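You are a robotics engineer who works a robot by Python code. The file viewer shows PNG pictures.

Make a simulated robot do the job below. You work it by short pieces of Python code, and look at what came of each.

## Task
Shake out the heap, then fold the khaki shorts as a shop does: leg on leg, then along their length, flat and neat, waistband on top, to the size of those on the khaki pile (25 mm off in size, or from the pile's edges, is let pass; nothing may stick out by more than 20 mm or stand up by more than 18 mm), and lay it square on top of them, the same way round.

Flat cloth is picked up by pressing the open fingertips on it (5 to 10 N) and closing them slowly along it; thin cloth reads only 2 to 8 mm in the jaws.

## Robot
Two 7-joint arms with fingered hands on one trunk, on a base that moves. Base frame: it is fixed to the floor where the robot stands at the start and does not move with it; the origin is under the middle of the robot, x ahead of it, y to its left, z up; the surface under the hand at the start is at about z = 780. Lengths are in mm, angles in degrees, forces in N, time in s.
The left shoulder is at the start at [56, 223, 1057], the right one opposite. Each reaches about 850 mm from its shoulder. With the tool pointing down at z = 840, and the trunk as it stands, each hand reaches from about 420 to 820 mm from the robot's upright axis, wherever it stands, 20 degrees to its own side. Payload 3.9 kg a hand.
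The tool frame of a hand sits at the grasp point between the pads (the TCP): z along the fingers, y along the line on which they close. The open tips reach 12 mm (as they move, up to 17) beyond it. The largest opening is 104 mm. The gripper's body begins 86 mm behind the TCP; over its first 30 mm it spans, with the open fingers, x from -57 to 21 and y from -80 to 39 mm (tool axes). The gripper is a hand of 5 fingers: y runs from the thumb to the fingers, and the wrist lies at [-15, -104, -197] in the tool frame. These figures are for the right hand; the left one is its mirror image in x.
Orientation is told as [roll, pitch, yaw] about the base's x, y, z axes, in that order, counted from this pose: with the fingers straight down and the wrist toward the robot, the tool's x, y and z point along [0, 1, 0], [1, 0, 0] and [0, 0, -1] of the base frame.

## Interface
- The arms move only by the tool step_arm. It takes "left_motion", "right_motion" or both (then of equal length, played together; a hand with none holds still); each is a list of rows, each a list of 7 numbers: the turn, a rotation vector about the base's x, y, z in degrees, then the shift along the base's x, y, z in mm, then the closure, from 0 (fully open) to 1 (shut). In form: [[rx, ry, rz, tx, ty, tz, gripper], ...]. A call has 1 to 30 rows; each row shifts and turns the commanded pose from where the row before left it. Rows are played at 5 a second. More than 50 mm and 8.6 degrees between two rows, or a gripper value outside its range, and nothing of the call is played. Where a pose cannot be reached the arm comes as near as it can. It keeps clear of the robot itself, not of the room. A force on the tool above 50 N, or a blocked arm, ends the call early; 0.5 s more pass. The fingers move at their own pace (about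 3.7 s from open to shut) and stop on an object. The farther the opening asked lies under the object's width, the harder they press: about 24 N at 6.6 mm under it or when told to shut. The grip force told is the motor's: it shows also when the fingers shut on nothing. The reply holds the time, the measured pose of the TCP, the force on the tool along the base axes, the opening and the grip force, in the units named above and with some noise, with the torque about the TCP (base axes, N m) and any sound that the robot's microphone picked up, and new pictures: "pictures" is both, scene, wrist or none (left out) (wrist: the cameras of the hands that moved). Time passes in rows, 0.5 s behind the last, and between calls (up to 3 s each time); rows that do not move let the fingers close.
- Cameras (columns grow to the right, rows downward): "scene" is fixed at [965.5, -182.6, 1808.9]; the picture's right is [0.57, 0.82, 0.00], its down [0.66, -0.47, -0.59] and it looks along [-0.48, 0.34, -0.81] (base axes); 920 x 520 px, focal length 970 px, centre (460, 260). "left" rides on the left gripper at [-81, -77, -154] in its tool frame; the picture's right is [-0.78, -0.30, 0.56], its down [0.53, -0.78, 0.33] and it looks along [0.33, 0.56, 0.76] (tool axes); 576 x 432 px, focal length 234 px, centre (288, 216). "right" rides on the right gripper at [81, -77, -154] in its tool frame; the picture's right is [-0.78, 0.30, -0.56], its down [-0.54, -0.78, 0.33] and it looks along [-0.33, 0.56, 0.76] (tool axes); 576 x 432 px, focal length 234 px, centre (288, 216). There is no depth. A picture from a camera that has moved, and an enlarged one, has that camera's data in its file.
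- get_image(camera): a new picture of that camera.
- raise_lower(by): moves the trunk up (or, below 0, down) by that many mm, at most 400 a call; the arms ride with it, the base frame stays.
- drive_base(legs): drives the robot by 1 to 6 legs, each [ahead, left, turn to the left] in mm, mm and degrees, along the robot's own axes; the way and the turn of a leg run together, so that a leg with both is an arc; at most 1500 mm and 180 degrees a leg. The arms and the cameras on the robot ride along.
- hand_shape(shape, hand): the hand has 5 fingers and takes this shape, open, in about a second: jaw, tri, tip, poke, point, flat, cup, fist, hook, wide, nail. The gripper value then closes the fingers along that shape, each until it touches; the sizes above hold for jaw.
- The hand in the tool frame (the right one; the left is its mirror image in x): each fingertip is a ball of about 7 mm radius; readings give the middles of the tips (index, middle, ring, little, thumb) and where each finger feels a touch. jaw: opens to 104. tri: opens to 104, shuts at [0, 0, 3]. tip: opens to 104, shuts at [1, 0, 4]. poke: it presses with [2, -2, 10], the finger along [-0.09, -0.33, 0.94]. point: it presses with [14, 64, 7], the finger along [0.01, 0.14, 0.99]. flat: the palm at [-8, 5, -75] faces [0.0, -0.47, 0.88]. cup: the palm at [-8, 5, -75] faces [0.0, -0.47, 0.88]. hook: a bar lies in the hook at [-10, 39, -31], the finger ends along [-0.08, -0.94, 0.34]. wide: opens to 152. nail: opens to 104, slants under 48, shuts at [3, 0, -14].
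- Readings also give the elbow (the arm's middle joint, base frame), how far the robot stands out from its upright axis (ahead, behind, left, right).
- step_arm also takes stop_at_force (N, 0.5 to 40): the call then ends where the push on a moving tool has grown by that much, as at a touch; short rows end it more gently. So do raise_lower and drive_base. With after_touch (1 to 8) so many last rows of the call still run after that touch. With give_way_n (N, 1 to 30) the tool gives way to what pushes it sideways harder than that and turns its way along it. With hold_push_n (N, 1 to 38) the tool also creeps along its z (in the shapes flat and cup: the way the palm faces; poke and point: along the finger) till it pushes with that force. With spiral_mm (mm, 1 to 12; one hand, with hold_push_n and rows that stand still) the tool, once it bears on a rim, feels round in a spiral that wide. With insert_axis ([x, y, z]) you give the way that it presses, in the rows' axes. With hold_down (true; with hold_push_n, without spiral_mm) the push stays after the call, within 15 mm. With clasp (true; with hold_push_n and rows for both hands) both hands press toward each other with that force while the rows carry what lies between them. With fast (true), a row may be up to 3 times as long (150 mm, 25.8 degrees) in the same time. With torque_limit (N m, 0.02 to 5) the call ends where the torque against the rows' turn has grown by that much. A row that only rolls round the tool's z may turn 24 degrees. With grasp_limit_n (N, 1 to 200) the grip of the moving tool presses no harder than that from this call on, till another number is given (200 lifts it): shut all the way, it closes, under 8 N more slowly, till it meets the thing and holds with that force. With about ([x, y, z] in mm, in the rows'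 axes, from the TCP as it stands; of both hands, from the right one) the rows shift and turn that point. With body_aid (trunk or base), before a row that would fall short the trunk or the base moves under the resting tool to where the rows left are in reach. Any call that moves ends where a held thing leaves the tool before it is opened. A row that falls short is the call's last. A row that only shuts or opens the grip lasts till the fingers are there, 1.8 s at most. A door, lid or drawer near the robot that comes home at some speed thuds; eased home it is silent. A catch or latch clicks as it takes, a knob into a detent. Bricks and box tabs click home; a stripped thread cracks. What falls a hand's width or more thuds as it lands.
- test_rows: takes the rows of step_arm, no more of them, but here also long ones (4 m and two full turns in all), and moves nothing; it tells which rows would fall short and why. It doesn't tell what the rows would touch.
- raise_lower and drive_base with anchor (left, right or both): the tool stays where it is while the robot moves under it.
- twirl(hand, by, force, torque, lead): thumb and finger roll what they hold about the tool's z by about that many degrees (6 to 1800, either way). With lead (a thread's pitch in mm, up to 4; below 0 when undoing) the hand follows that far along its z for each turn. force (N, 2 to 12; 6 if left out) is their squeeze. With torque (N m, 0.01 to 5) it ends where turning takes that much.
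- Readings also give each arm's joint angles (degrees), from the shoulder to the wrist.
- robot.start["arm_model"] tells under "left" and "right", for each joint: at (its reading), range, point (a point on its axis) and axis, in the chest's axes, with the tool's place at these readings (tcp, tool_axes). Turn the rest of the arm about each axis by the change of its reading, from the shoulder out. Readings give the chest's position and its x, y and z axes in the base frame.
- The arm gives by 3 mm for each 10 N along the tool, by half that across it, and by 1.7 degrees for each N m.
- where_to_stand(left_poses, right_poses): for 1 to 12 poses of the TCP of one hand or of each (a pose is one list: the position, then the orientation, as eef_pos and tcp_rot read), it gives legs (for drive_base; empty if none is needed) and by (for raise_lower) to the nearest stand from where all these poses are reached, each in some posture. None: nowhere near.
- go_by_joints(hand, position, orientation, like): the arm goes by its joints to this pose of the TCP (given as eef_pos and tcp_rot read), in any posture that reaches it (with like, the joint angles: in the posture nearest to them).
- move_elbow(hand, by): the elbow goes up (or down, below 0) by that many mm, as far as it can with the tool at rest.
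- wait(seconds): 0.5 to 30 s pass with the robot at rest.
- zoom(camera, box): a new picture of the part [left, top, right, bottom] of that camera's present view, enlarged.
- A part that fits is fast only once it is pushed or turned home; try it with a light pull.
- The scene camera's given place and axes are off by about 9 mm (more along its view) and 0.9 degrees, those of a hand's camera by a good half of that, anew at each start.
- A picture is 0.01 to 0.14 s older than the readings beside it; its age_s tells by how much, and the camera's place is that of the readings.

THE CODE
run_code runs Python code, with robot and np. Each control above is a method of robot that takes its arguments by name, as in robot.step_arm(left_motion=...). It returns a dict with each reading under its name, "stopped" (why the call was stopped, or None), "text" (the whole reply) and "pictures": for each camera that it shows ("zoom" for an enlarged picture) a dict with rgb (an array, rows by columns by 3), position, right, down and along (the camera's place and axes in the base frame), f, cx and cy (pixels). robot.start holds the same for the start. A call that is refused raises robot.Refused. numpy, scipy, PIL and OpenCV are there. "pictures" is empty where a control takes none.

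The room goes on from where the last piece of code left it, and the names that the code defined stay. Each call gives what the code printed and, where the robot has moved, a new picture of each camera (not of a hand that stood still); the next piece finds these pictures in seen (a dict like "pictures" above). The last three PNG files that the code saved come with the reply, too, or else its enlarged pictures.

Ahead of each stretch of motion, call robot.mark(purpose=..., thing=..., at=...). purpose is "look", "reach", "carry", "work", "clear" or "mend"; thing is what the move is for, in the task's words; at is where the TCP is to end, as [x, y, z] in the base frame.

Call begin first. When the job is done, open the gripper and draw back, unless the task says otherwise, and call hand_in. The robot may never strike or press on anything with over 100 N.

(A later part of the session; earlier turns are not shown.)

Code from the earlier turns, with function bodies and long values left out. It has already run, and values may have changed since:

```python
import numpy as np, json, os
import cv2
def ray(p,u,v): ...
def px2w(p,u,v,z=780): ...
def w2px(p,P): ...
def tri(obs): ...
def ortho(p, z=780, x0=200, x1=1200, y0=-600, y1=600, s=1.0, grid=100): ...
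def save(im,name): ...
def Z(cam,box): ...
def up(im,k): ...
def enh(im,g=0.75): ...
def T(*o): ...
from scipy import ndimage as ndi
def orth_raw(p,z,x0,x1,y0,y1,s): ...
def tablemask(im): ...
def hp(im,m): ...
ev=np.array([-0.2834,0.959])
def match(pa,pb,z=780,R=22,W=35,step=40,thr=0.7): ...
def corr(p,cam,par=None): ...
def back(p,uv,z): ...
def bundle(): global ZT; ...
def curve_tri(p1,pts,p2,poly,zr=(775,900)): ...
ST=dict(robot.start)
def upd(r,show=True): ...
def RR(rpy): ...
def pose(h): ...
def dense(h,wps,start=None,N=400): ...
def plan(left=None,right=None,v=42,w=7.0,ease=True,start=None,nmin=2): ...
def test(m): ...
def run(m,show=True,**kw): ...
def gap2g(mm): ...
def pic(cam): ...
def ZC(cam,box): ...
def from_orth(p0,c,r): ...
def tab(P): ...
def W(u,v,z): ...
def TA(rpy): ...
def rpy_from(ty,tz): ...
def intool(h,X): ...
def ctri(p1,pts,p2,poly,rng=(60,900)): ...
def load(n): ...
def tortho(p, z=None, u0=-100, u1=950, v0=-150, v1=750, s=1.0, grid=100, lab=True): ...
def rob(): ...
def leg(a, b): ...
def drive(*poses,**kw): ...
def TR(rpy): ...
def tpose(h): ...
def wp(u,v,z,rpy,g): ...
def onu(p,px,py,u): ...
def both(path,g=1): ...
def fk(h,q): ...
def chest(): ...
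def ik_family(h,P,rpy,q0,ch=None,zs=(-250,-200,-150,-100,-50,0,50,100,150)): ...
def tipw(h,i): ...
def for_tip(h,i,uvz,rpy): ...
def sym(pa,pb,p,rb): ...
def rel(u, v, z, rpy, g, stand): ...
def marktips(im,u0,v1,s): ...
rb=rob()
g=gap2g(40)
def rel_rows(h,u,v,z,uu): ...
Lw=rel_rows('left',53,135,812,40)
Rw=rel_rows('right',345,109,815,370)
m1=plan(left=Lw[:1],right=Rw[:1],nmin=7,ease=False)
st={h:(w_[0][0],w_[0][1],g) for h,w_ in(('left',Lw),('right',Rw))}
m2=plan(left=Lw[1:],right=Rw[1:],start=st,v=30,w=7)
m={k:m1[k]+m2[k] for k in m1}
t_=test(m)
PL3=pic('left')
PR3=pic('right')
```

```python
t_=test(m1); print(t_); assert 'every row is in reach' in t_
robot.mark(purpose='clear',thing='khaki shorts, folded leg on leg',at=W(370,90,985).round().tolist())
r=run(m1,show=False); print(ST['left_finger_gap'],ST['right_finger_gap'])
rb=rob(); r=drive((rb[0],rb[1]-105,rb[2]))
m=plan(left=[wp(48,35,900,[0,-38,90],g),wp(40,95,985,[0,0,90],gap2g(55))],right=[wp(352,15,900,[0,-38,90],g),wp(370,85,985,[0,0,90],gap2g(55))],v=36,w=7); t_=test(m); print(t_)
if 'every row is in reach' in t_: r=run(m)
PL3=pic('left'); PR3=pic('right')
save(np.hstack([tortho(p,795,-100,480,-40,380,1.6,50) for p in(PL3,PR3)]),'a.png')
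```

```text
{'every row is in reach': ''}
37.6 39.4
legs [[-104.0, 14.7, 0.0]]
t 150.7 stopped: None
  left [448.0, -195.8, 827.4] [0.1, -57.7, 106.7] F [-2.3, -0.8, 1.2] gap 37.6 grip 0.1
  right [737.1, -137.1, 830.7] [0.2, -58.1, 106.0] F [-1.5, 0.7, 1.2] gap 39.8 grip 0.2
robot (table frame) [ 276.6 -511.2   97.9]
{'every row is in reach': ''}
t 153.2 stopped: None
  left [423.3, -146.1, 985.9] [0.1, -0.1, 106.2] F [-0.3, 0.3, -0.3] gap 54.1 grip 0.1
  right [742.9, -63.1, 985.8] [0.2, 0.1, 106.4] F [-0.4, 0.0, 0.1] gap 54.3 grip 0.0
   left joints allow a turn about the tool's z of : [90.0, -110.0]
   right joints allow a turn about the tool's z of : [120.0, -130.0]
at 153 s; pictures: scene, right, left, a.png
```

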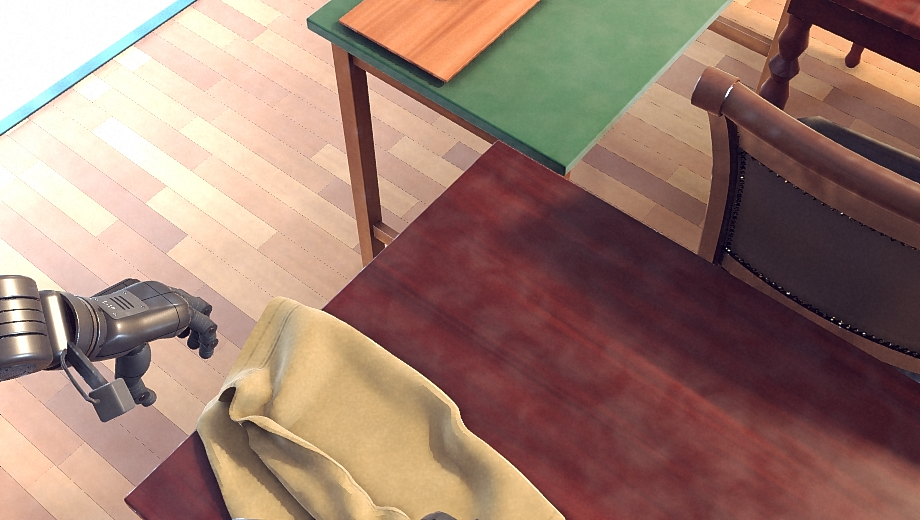

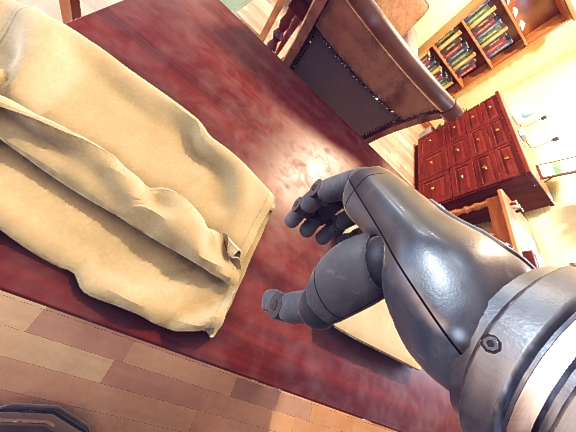

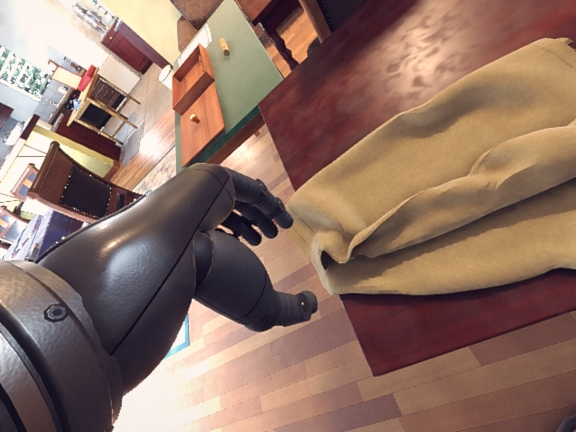

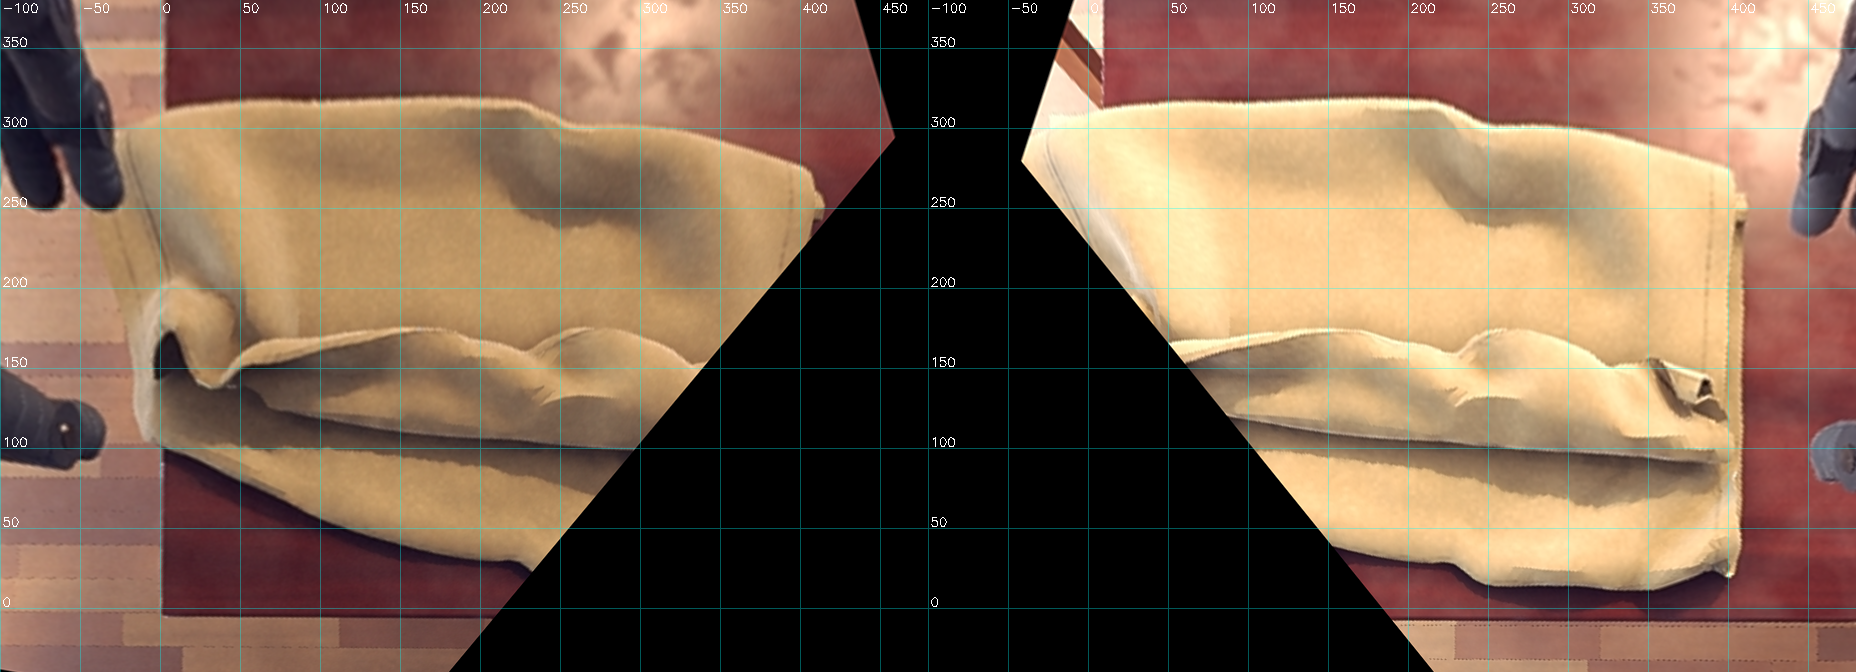

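```python
zA=ZC('left',[280,185,420,305]); zB=ZC('right',[160,185,290,345]); zC=ZC('scene',[180,285,370,470])
save(up(enh(zA['rgb']),2),'a.png'); save(up(enh(zB['rgb']),2),'b.png'); save(up(enh(zC['rgb'][:,150:780]),1.8),'c.png')
```

```text
at 153 s; pictures: a.png, b.png, c.png
```

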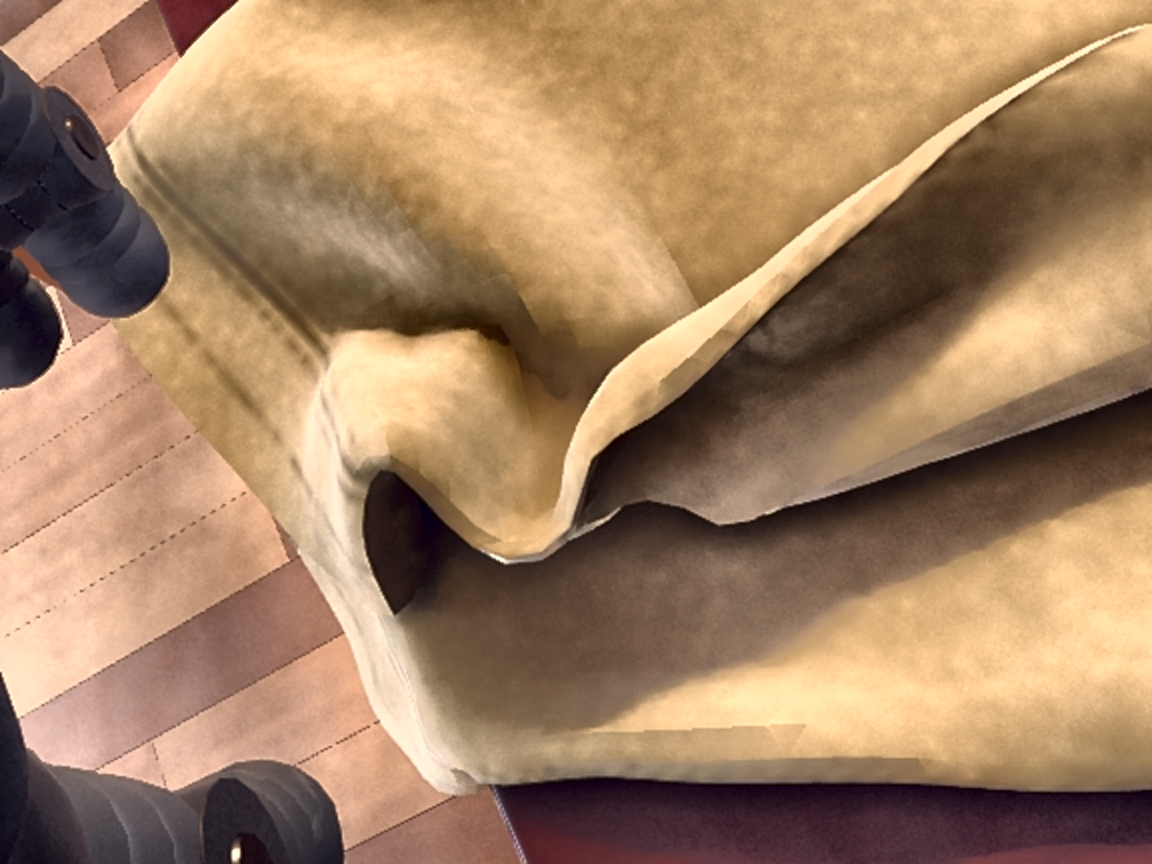

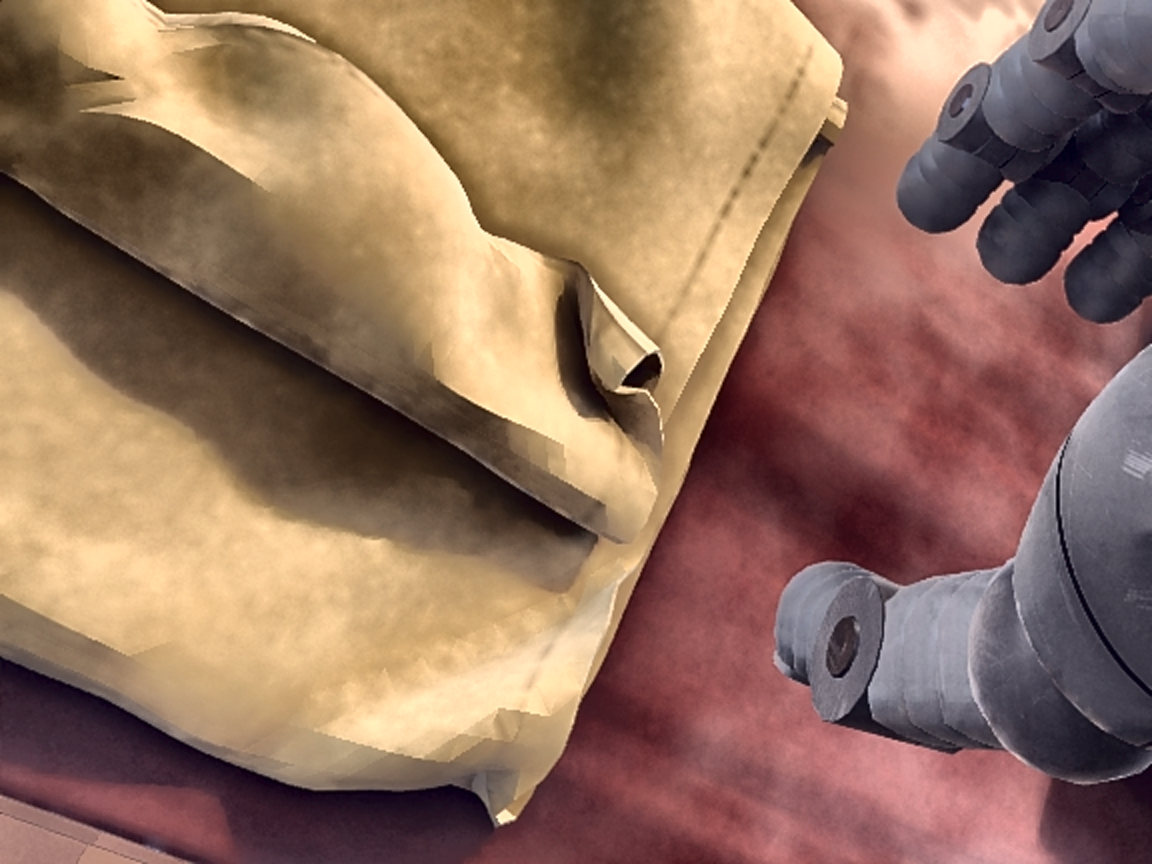

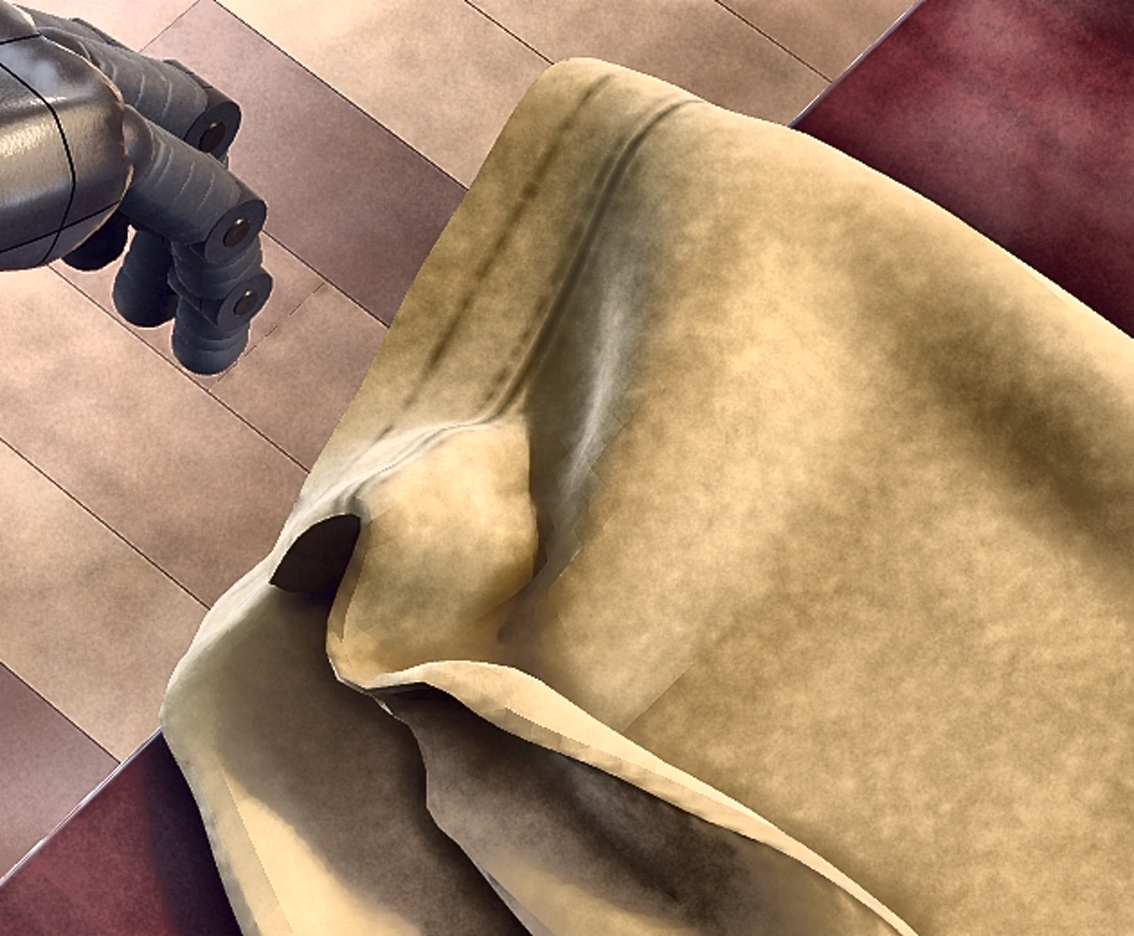

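```python
zL=ZC('left',[330,110,576,295]); zR=ZC('right',[0,80,260,290])
save(up(enh(zL['rgb']),2),'a.png'); save(up(enh(zR['rgb']),2),'b.png')
save(np.vstack([np.hstack([enh(tortho(p,z,0,430,60,220,2.0,50)) for p in(zL,zR)]) for z in(805,820,835)]),'c.png')
```

```text
at 153 s; pictures: a.png, b.png, c.png
```

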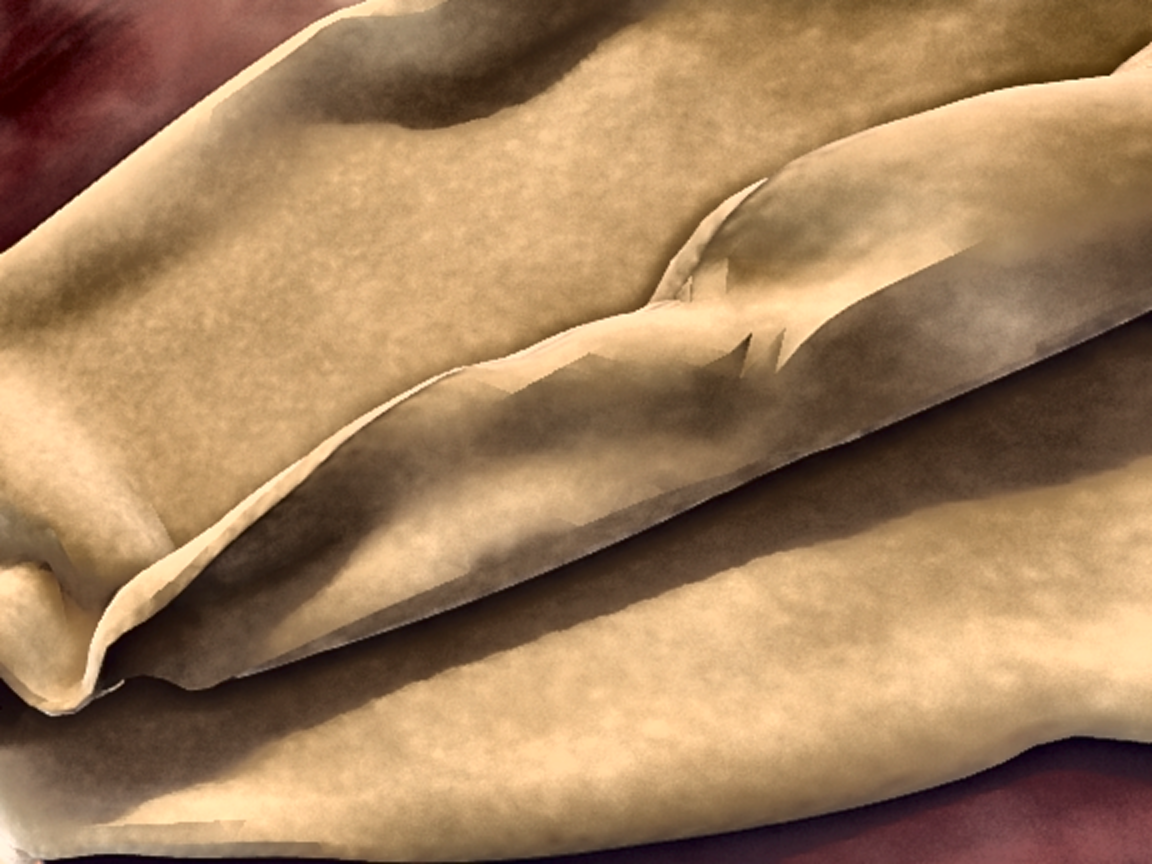

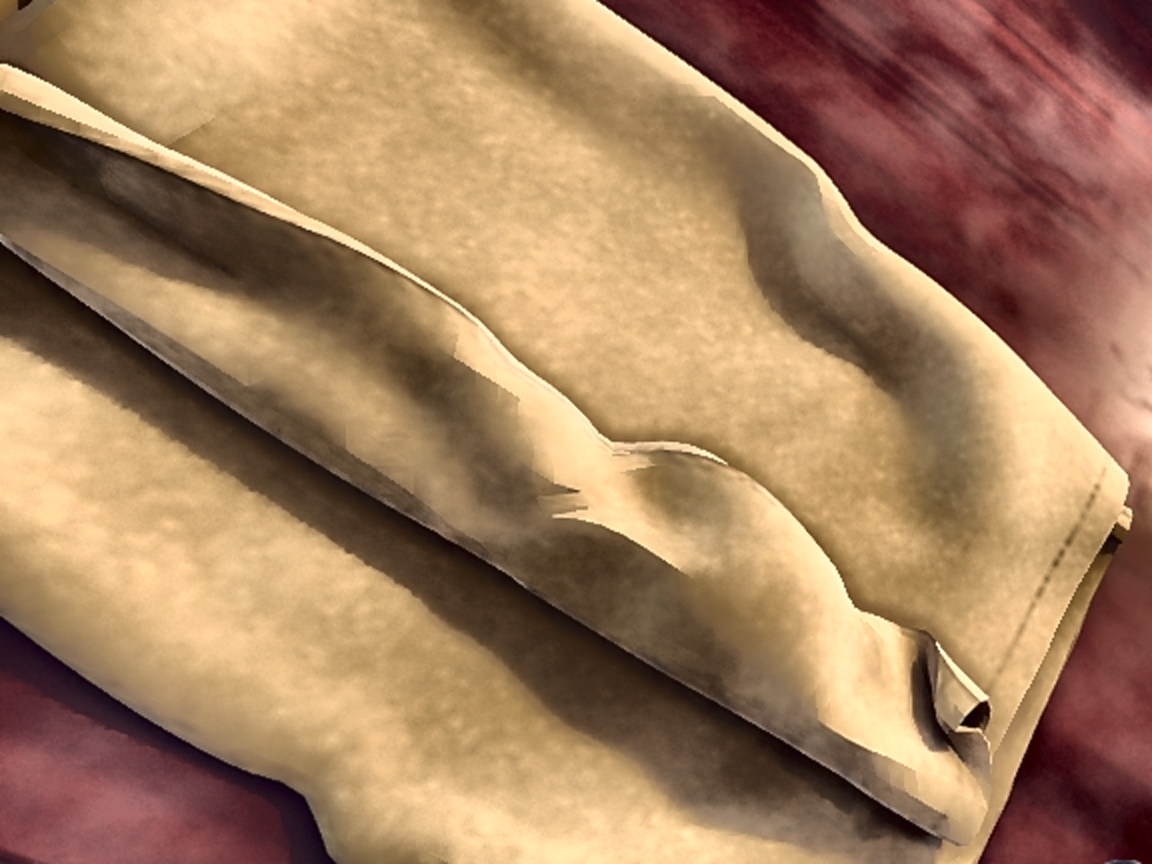

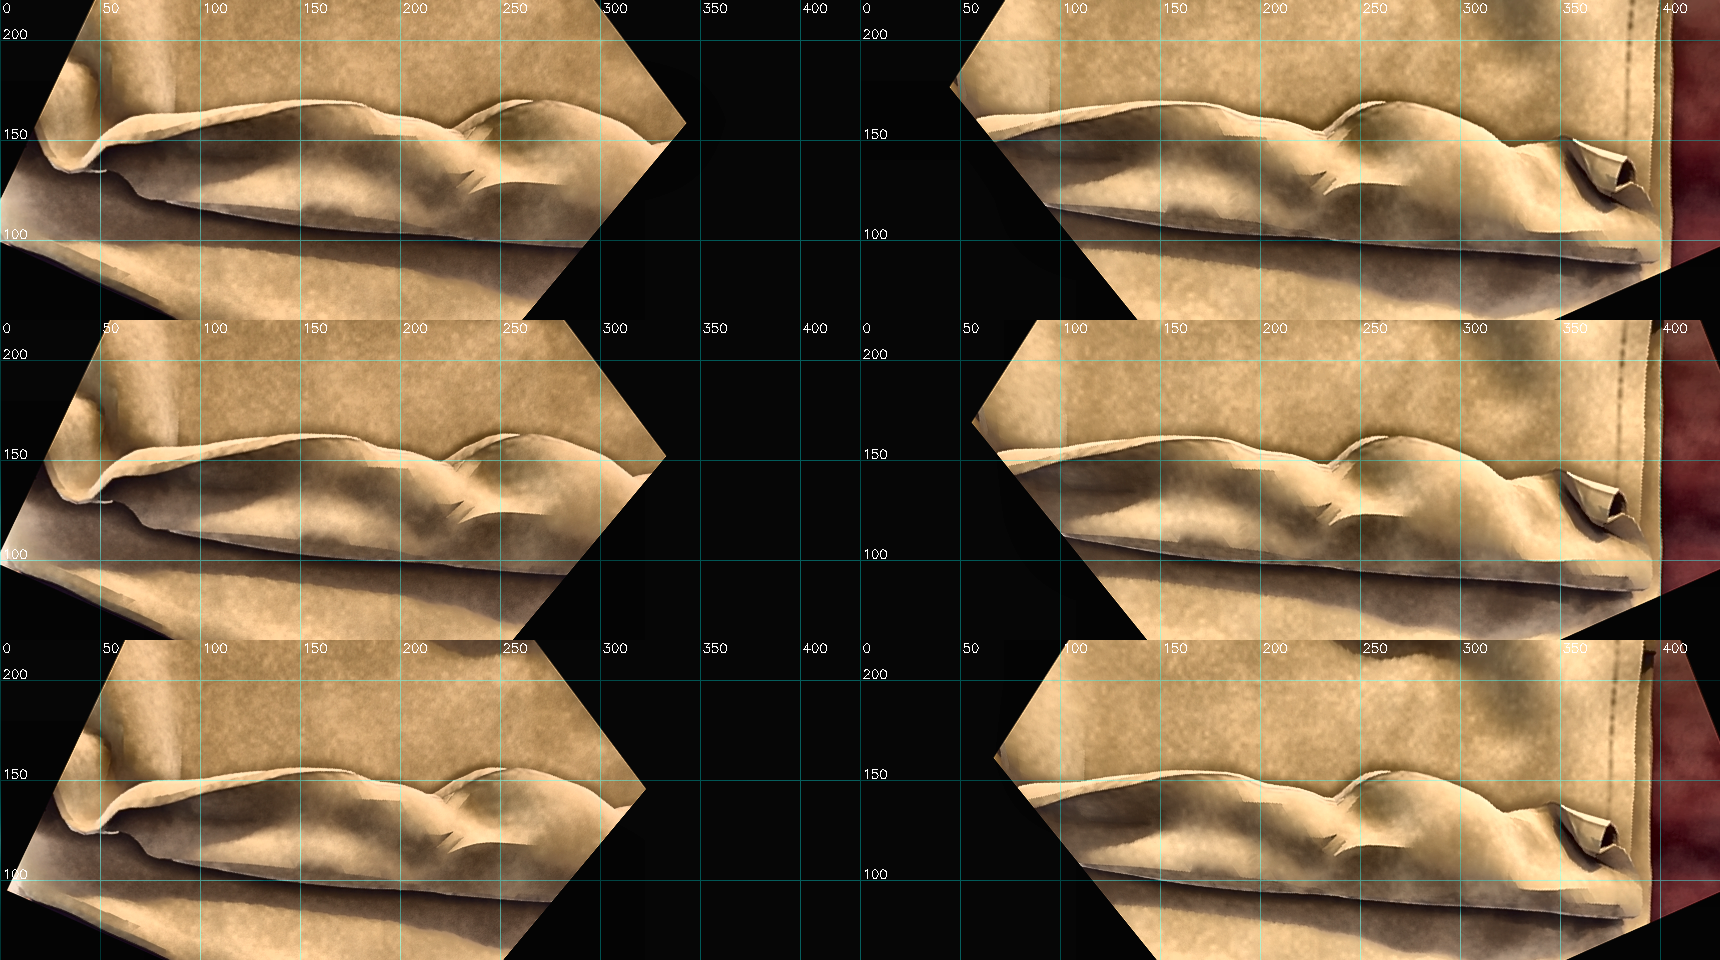

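```python
for n,a,b in(('notch',(650,303),(612,443)),('shade tip',(752,335),(580,492)),('rim 260',(765,180),(727,463)),('notch2',(1110,77),(857,608)),('shade 2',(512,393),(455,355))):
    X,res=tri([(zL,a[0]/2,a[1]/2),(zR,b[0]/2,b[1]/2)]); print(n,tab(X).round(),res)
cpx=lambda x,y:(x/1.8+150,y/1.8)
rimS=np.array([cpx(*q) for q in[(370,688),(430,662),(510,666),(620,728),(760,815),(850,875),(915,935)]])
for P,e in ctri(zL,np.array([(95,650),(120,590),(175,548),(250,497),(330,440)])/2,zC,rimS,(250,480)): print('rim',tab(P).round(),round(e,1))
for n,a,b in(('band tip',(395,613),(270,585)),('arch top',(385,470),(355,515)),('arch foot',(510,562),(335,678))):
    X,res=tri([(zA,a[0]/2,a[1]/2),(zC,*cpx(*b))]); print(n,tab(X).round(),res)
def heightmap(pa,pb,box,zs=np.arange(775,860,1.0),s=1.5,win=7):
    best=None; sc_=[]
    for z in zs:
        a=cv2.cvtColor(tortho(pa,z,*box,s,0),cv2.COLOR_RGB2GRAY).astype(np.float32); b=cv2.cvtColor(tortho(pb,z,*box,s,0),cv2.COLOR_RGB2GRAY).astype(np.float32)
        ok=(a>3)&(b>3); a=np.log(a+5); b=np.log(b+5)
        a=ndi.gaussian_filter(a,1)-ndi.gaussian_filter(a,5); b=ndi.gaussian_filter(b,1)-ndi.gaussian_filter(b,5)
        n=ndi.gaussian_filter(a*b,win)/np.sqrt(ndi.gaussian_filter(a*a,win)*ndi.gaussian_filter(b*b,win)+1e-12); n[~ndi.binary_erosion(ok,iterations=8)]=0; sc_.append(n)
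    sc_=np.array(sc_); return zs[sc_.argmax(0)],sc_.max(0)
Hm,Q=heightmap(zL,zR,(60,340,40,280))
for v in range(260,40,-20): print(v,' '.join(('%4d'%Hm[int((280-v)*1.5),int((u-60)*1.5)] if Q[int((280-v)*1.5),int((u-60)*1.5)]>.55 else '   .') for u in range(80,340,20)))
```

```text
notch [230. 159. 795.] [array([0.6, 0.8]), array([ 0.5, -0.6])]
shade tip [235. 132. 811.] [array([0.2, 0.3]), array([ 0.2, -0.2])]
rim 260 [263. 167. 811.] [array([-0., -0.]), array([-0.,  0.])]
notch2 [326. 147. 804.] [array([0.2, 0.3]), array([ 0.1, -0.2])]
shade 2 [185. 149. 815.] [array([-0., -0.]), array([-0.,  0.])]
rim [ 58. 132. 844.] 0.2
rim [ 63. 168. 790.] 0.2
rim [ 85. 171. 790.] 0.2
rim [114. 176. 784.] 0.1
rim [143. 177. 788.] 0.1
band tip [ -4. 143. 796.] [array([-3.7, -2. ]), array([-0.3,  4.3])]
arch top [ 17. 159. 829.] [array([-6.3, -2.5]), array([0.2, 6.8])]
arch foot [ 28. 136. 805.] [array([0.7, 0.5]), array([ 0.2, -0.8])]
260    .    .  789  790  789  789  790  788  791  784    .    .    .
240    .  789  789  789  789  789  789  789  789  788  782    .    .
220    .  789  789  788  789  790  788  789  790  793  792    .    .
200    .  789  789  789  790  790  788  789  791  793  791  788    .
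180  791    .  801  803  796  807  792  792    .  802  805    .    .
160  811  815  814  814  811  811  811  802    .  807  817  815    .
140    .  800  800  801  807  809  816  811  809  809  818    .    .
120    .  785  798  802  800  802  805  809  811  835  816    .    .
100    .    .  775  798  810  828  779  815  815  823  783    .    .
80    .    .    .    .  811  806  806  787  788  784    .    .    .
60    .    .    .    .  789  788  788  786  785    .    .    .    .
at 153 s; pictures: none, as the robot has not moved
```

```python
g=gap2g(46); rp=[0,6,90]
m=plan(left=[wp(115,152,860,rp,g),wp(122,155,804.5,rp,g)],right=[wp(350,140,860,rp,g),wp(346,142,804.5,rp,g)],v=32); t_=test(m); print(t_)
assert 'every row is in reach' in t_
robot.mark(purpose='mend',thing='folded-back outer seam of the khaki shorts',at=W(346,142,804).round().tolist())
r=run(m); print(tpose('left'),tpose('right'))
save(np.hstack([up(enh(Z('left',[215,170,395,340])['rgb']),1.6),up(enh(Z('right',[195,170,375,340])['rgb']),1.6)]),'a.png')
```

```text
{'every row is in reach': ''}
t 155.8 stopped: None
  left [484.9, -65.0, 803.8] [0.0, 5.9, 106.5] F [0.3, 0.3, -0.1] gap 45.6 grip 0.0
  right [702.8, -13.2, 803.8] [-0.2, 5.8, 106.4] F [-0.5, 0.2, -0.3] gap 46.6 grip 0.0
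   left joints allow a turn about the tool's z of : [60.0, -60.0]
   right joints allow a turn about the tool's z of : [90.0, -100.0]
(array([122.5, 155.4, 803.8]), array([-0. ,  5.9, 90. ])) (array([346.1, 143.3, 803.8]), array([-0.2,  5.8, 89.9]))
at 156 s; pictures: scene, right, left, a.png
```

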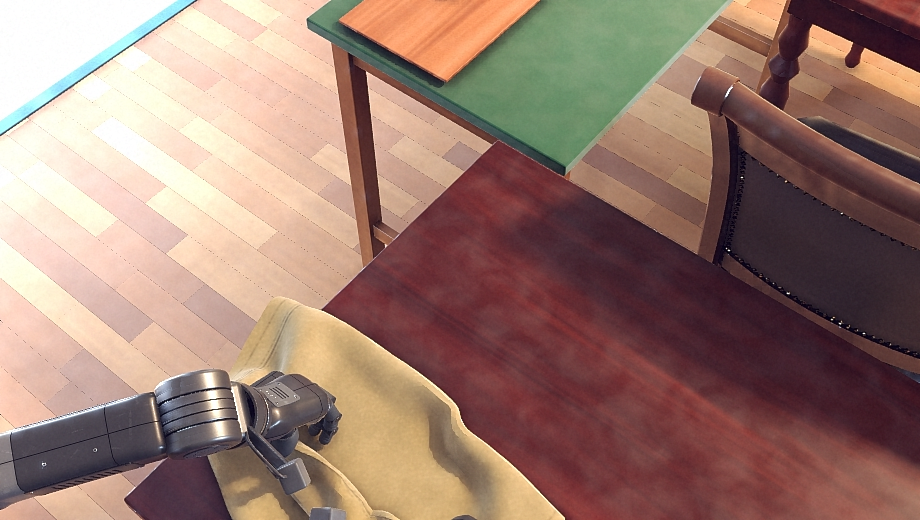

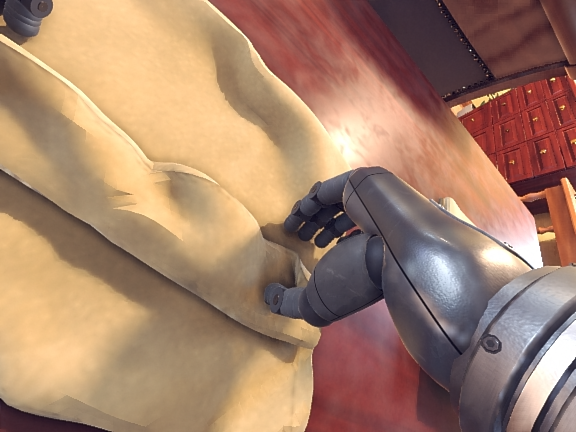

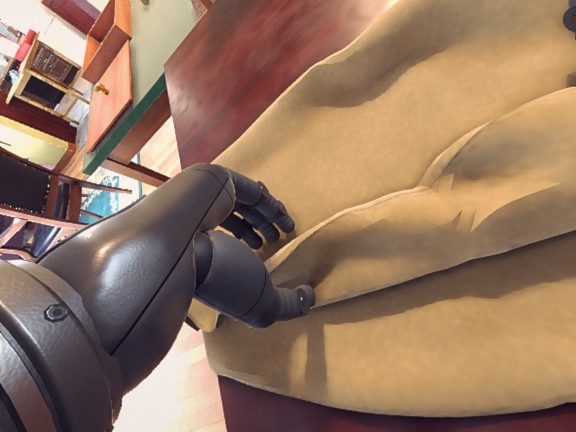

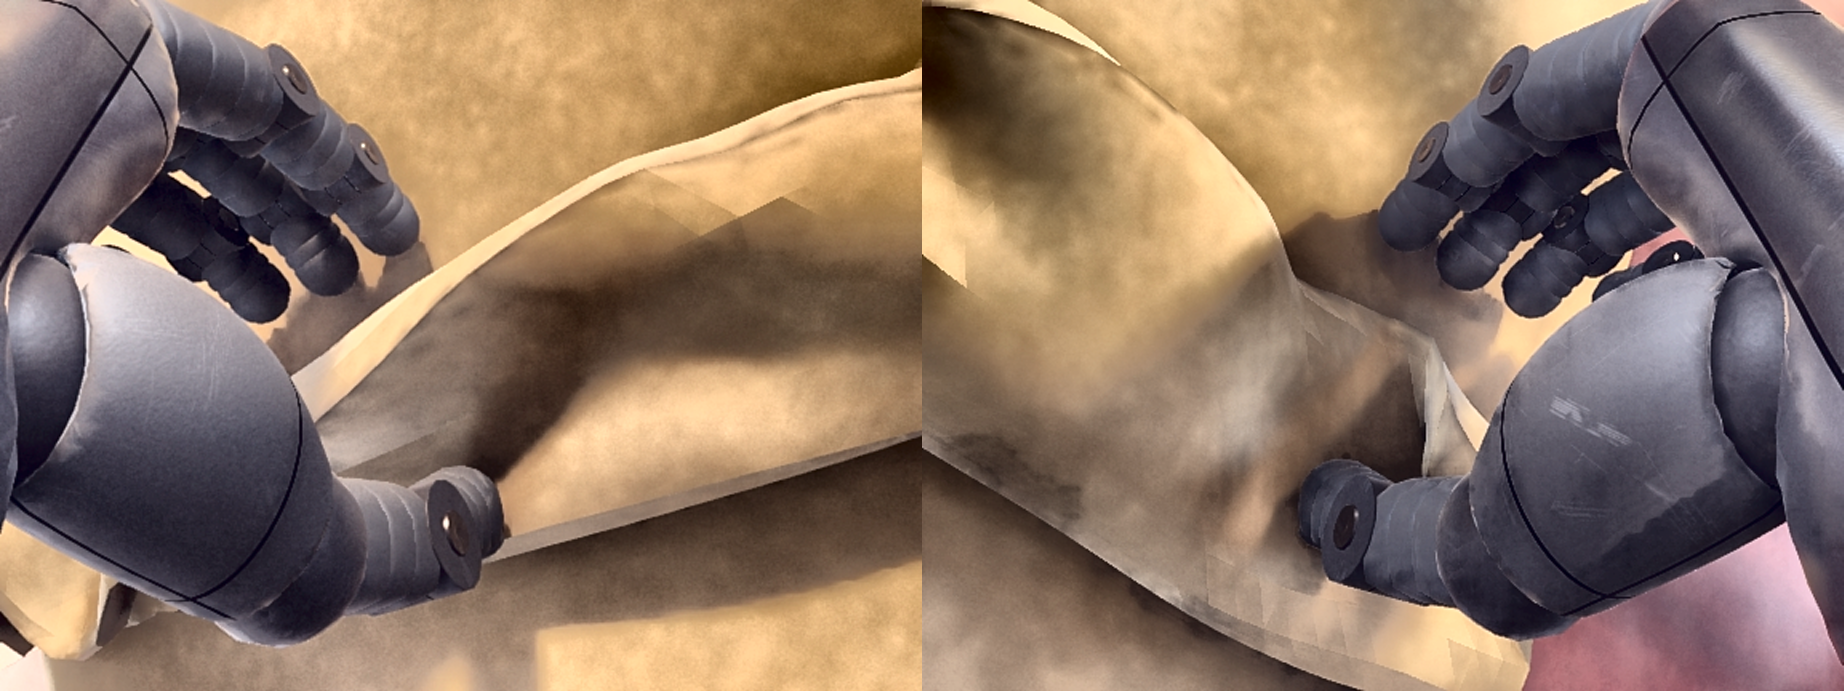

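```python
d=-ev*1.5
rows=[[0,0,0,float(d[0]),float(d[1]),-0.2,float(x)] for x in np.linspace(g,1,10)[1:]]+[[0,0,0,0,0,0,1.0]]
r=run({'left_motion':rows,'right_motion':rows})
m=plan(left=[wp(122,135,822,[0,-6,90],1),wp(122,112,838,[0,-25,90],1)],right=[wp(346,122,824,[0,-6,90],1),wp(346,92,842,[0,-25,90],1)],v=16,w=5); t_=test(m); print(t_)
robot.mark(purpose='mend',thing='unfold the outer seam of the khaki shorts',at=W(346,50,810).round().tolist())
if 'every row is in reach' in t_: r=run(m)
```

```text
t 158.3 stopped: None
  left [488.5, -77.8, 802.0] [0.0, 5.9, 106.5] F [0.7, 0.3, 0.4] gap 0.0 grip 24.0
  right [706.4, -25.4, 803.0] [-0.2, 5.8, 106.4] F [-0.8, 0.2, 0.4] gap 5.1 grip 24.1
   left joints allow a turn about the tool's z of : [70.0, -70.0]
   right joints allow a turn about the tool's z of : [90.0, -110.0]
{'every row is in reach': ''}
t 159.8 stopped: stopped in row 4 (right hand): the held thing left the tool; the commanded pose is now the measured one
  left [490.6, -84.8, 821.8] [-0.1, -6.1, 106.5] F [-0.2, 0.2, -0.1] gap 0.0 grip 24.2
  right [708.5, -34.2, 822.8] [-0.2, -6.1, 106.4] F [-0.1, 0.2, 0.1] gap 0.0 grip 10.2
   left joints allow a turn about the tool's z of : [90.0, -100.0]
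   right joints allow a turn about the tool's z of : [130.0, -150.0]
   stopped in row 4 (right hand) : the held thing left the tool; the commanded pose is now the measured one
at 160 s; pictures: scene, right, left
```

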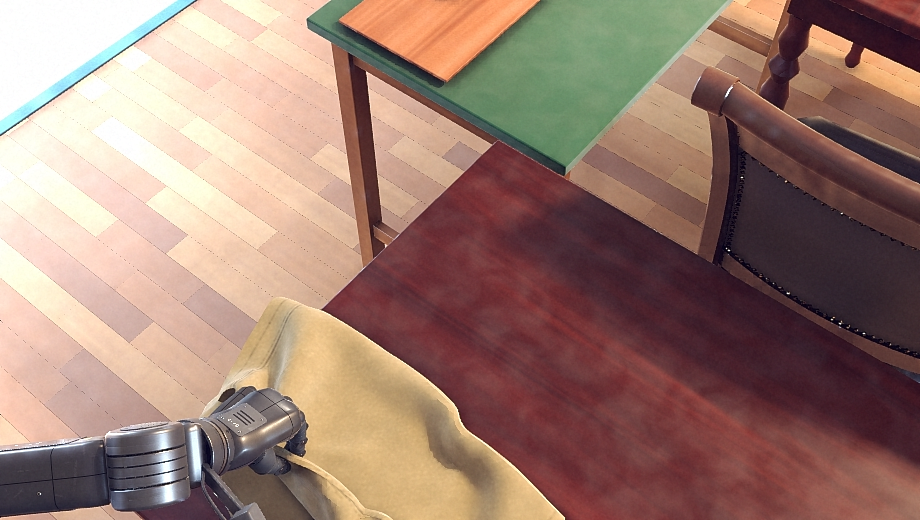

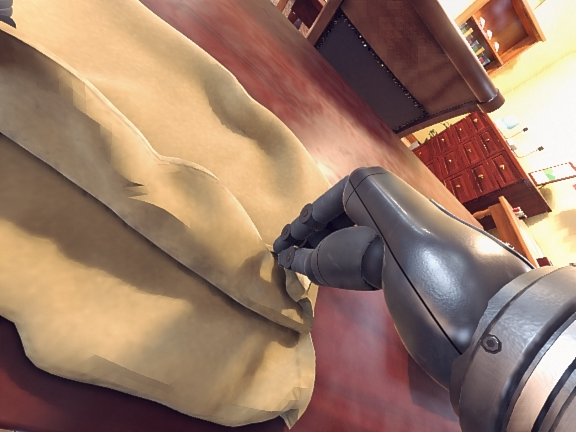

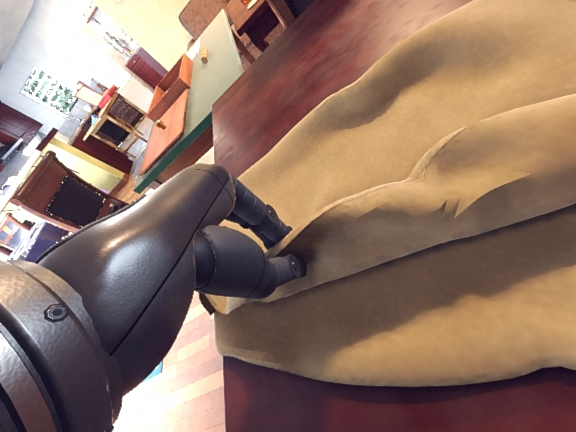

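```python
m=plan(left=[wp(122,98,842,[0,-28,90],1)],right=[wp(348,125,862,[0,0,90],gap2g(46))],v=14,w=4,nmin=8)
m['right_motion']=[r_[:6]+[gap2g(46)] for r_ in m['right_motion']]
t_=test(m); print(t_)
robot.mark(purpose='mend',thing='unfold the outer seam of the khaki shorts',at=W(348,125,862).round().tolist())
if 'every row is in reach' in t_: r=run(m)
zR=ZC('right',[120,150,340,400]); zL=ZC('left',[330,90,576,290])
save(up(enh(zR['rgb']),2),'a.png'); save(up(enh(zL['rgb']),2),'b.png')
```

```text
{'every row is in reach': ''}
t 164.3 stopped: None
  left [500.2, -120.9, 842.4] [0.2, -28.1, 106.3] F [-0.9, 0.1, 0.0] gap 0.0 grip 23.9
  right [709.6, -29.9, 862.2] [0.1, -0.2, 106.5] F [-0.5, -0.1, -0.2] gap 45.6 grip 0.1
   left joints allow a turn about the tool's z of : [60.0, -120.0]
   right joints allow a turn about the tool's z of : [110.0, -130.0]
at 164 s; pictures: scene, right, left, a.png, b.png
```

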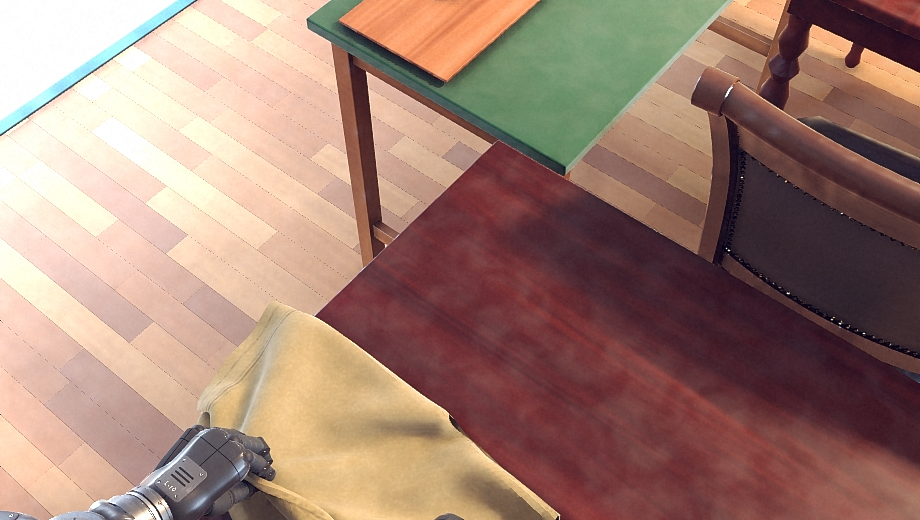

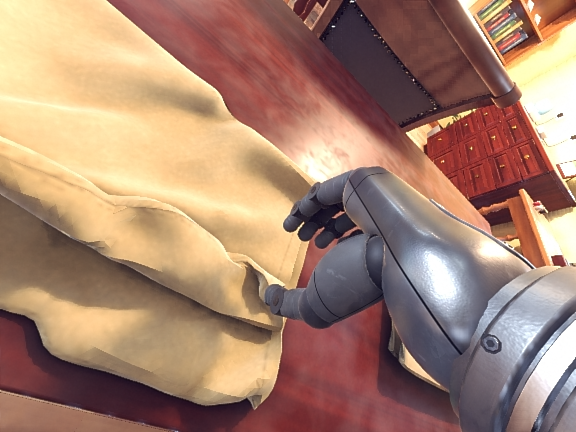

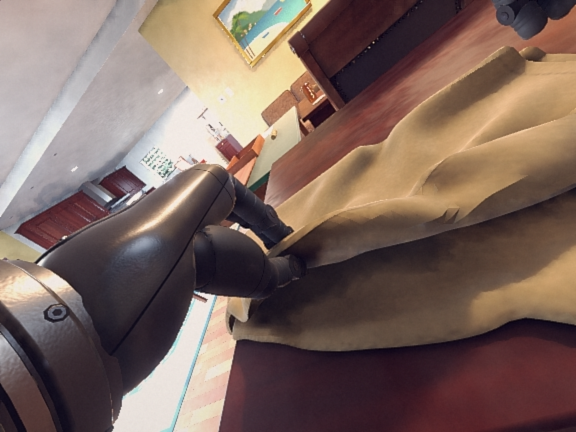

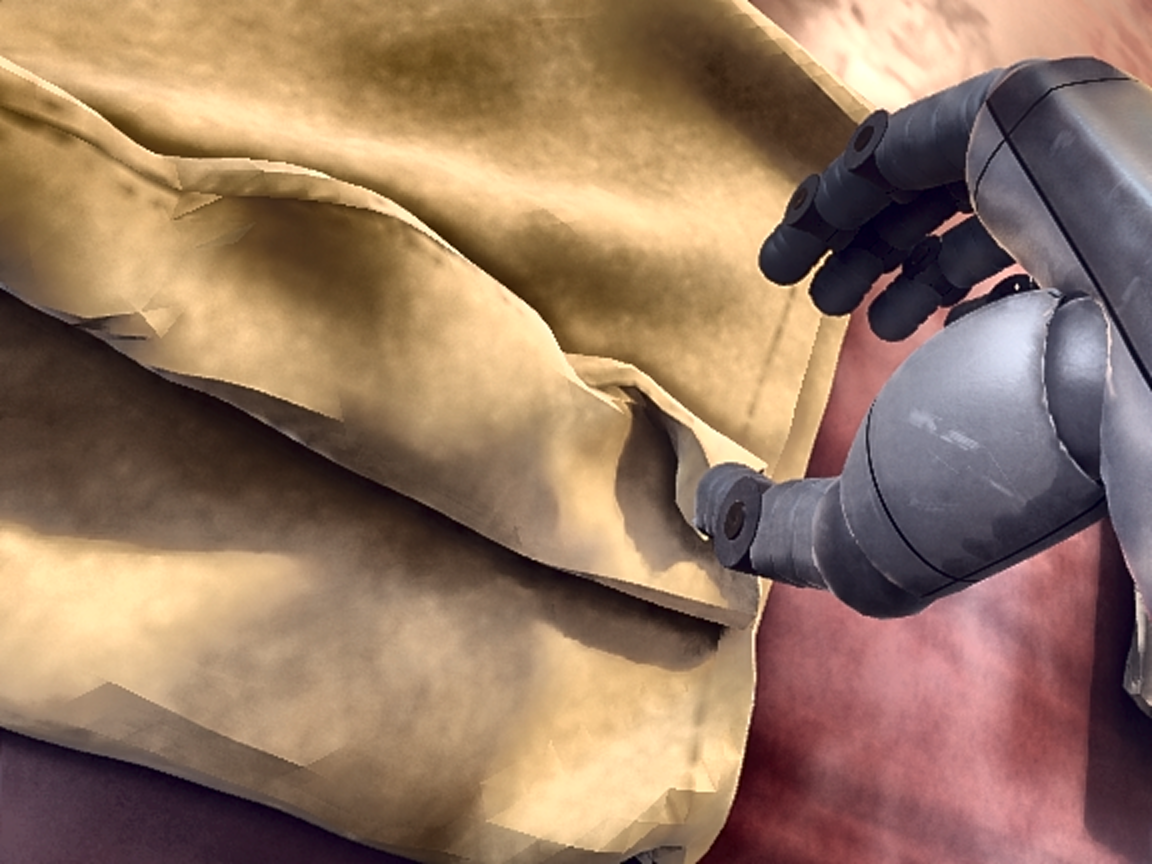

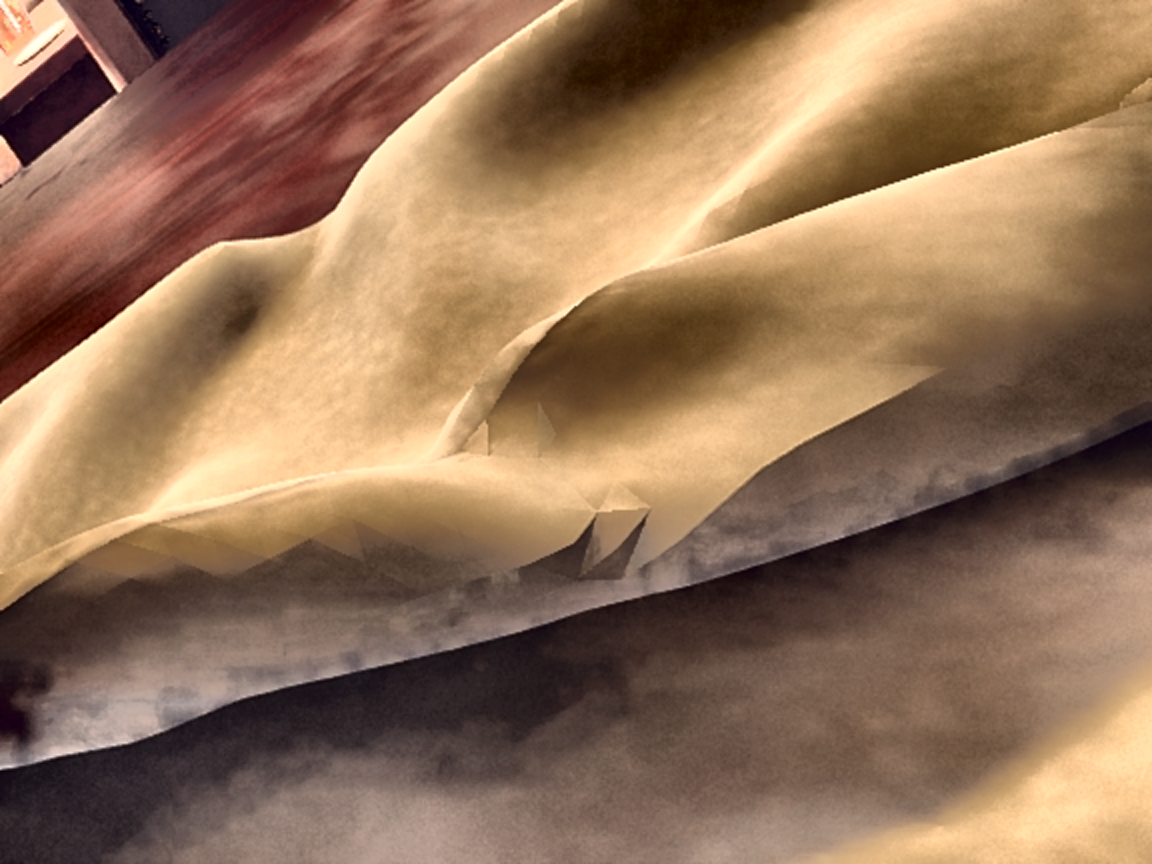

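```python
for n,a,b in(('notch',(442,455),(165,157)),('shade tip',(597,512),(140,312)),('shade2',(940,367),(342,420)),('rim tip',(578,303),(330,178))):
    X,res=tri([(zL,a[0]/2,a[1]/2),(zR,b[0]/2,b[1]/2)]); print(n,tab(X).round(),res)
PLn=pic('left'); PRn=pic('right')
save(np.vstack([np.hstack([marktips(enh(tortho(p,z,130,460,0,220,2.4,50)),130,220,2.4) for p in(PLn,PRn)]) for z in(805,820)]),'a.png')
Hm,Q=heightmap(PLn,PRn,(180,400,20,240),win=8)
print('    ',' '.join('%4d'%u for u in range(200,400,15)))
for v in range(220,30,-15): print('%4d'%v,' '.join(('%4d'%Hm[int((240-v)*1.5),int((u-180)*1.5)] if Q[int((240-v)*1.5),int((u-180)*1.5)]>.5 else '   .') for u in range(200,400,15)))
```

```text
notch [221. 111. 823.] [array([-7.2,  0.4]), array([3.2, 4.7])]
shade tip [233.  84. 819.] [array([ 1.9, -0.2]), array([-0.7, -1. ])]
shade2 [276.  83. 814.] [array([ 3.8, -0.6]), array([-0.7, -1.4])]
rim tip [250. 122. 829.] [array([-14.1,   1.7]), array([4.4, 8.2])]
      200  215  230  245  260  275  290  305  320  335  350  365  380  395
 220  789  789  791  798  800    .  792  790  789  789  790    .    .    .
 205  790  790    .  797  798  792  789  789  789    .    .    .    .    .
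 190  792  791  794  796  794    .    .    .  844  798    .    .    .    .
 175    .    .  793    .    .    .  799  797  800    .    .    .    .    .
 160    .    .    .    .    .    .  803    .  801  853    .    .    .    .
 145    .    .  808    .    .    .    .    .    .    .    .    .    .    .
 130    .    .    .  826    .    .    .  811    .    .    .    .    .    .
 115    .    .  825  826    .  856  856    .    .    .    .    .    .    .
 100  805    .  825  818  818  856  856    .    .    .    .    .    .    .
  85    .    .  824  818  816  815    .    .    .    .    .    .    .    .
  70    .  812  806  802  799    .    .    .    .    .    .    .    .    .
  55    .  789  790  788    .    .    .    .    .    .    .    .    .    .
  40    .  787  787    .    .    .    .    .    .    .    .    .    .    .
at 164 s; pictures: a.png
```

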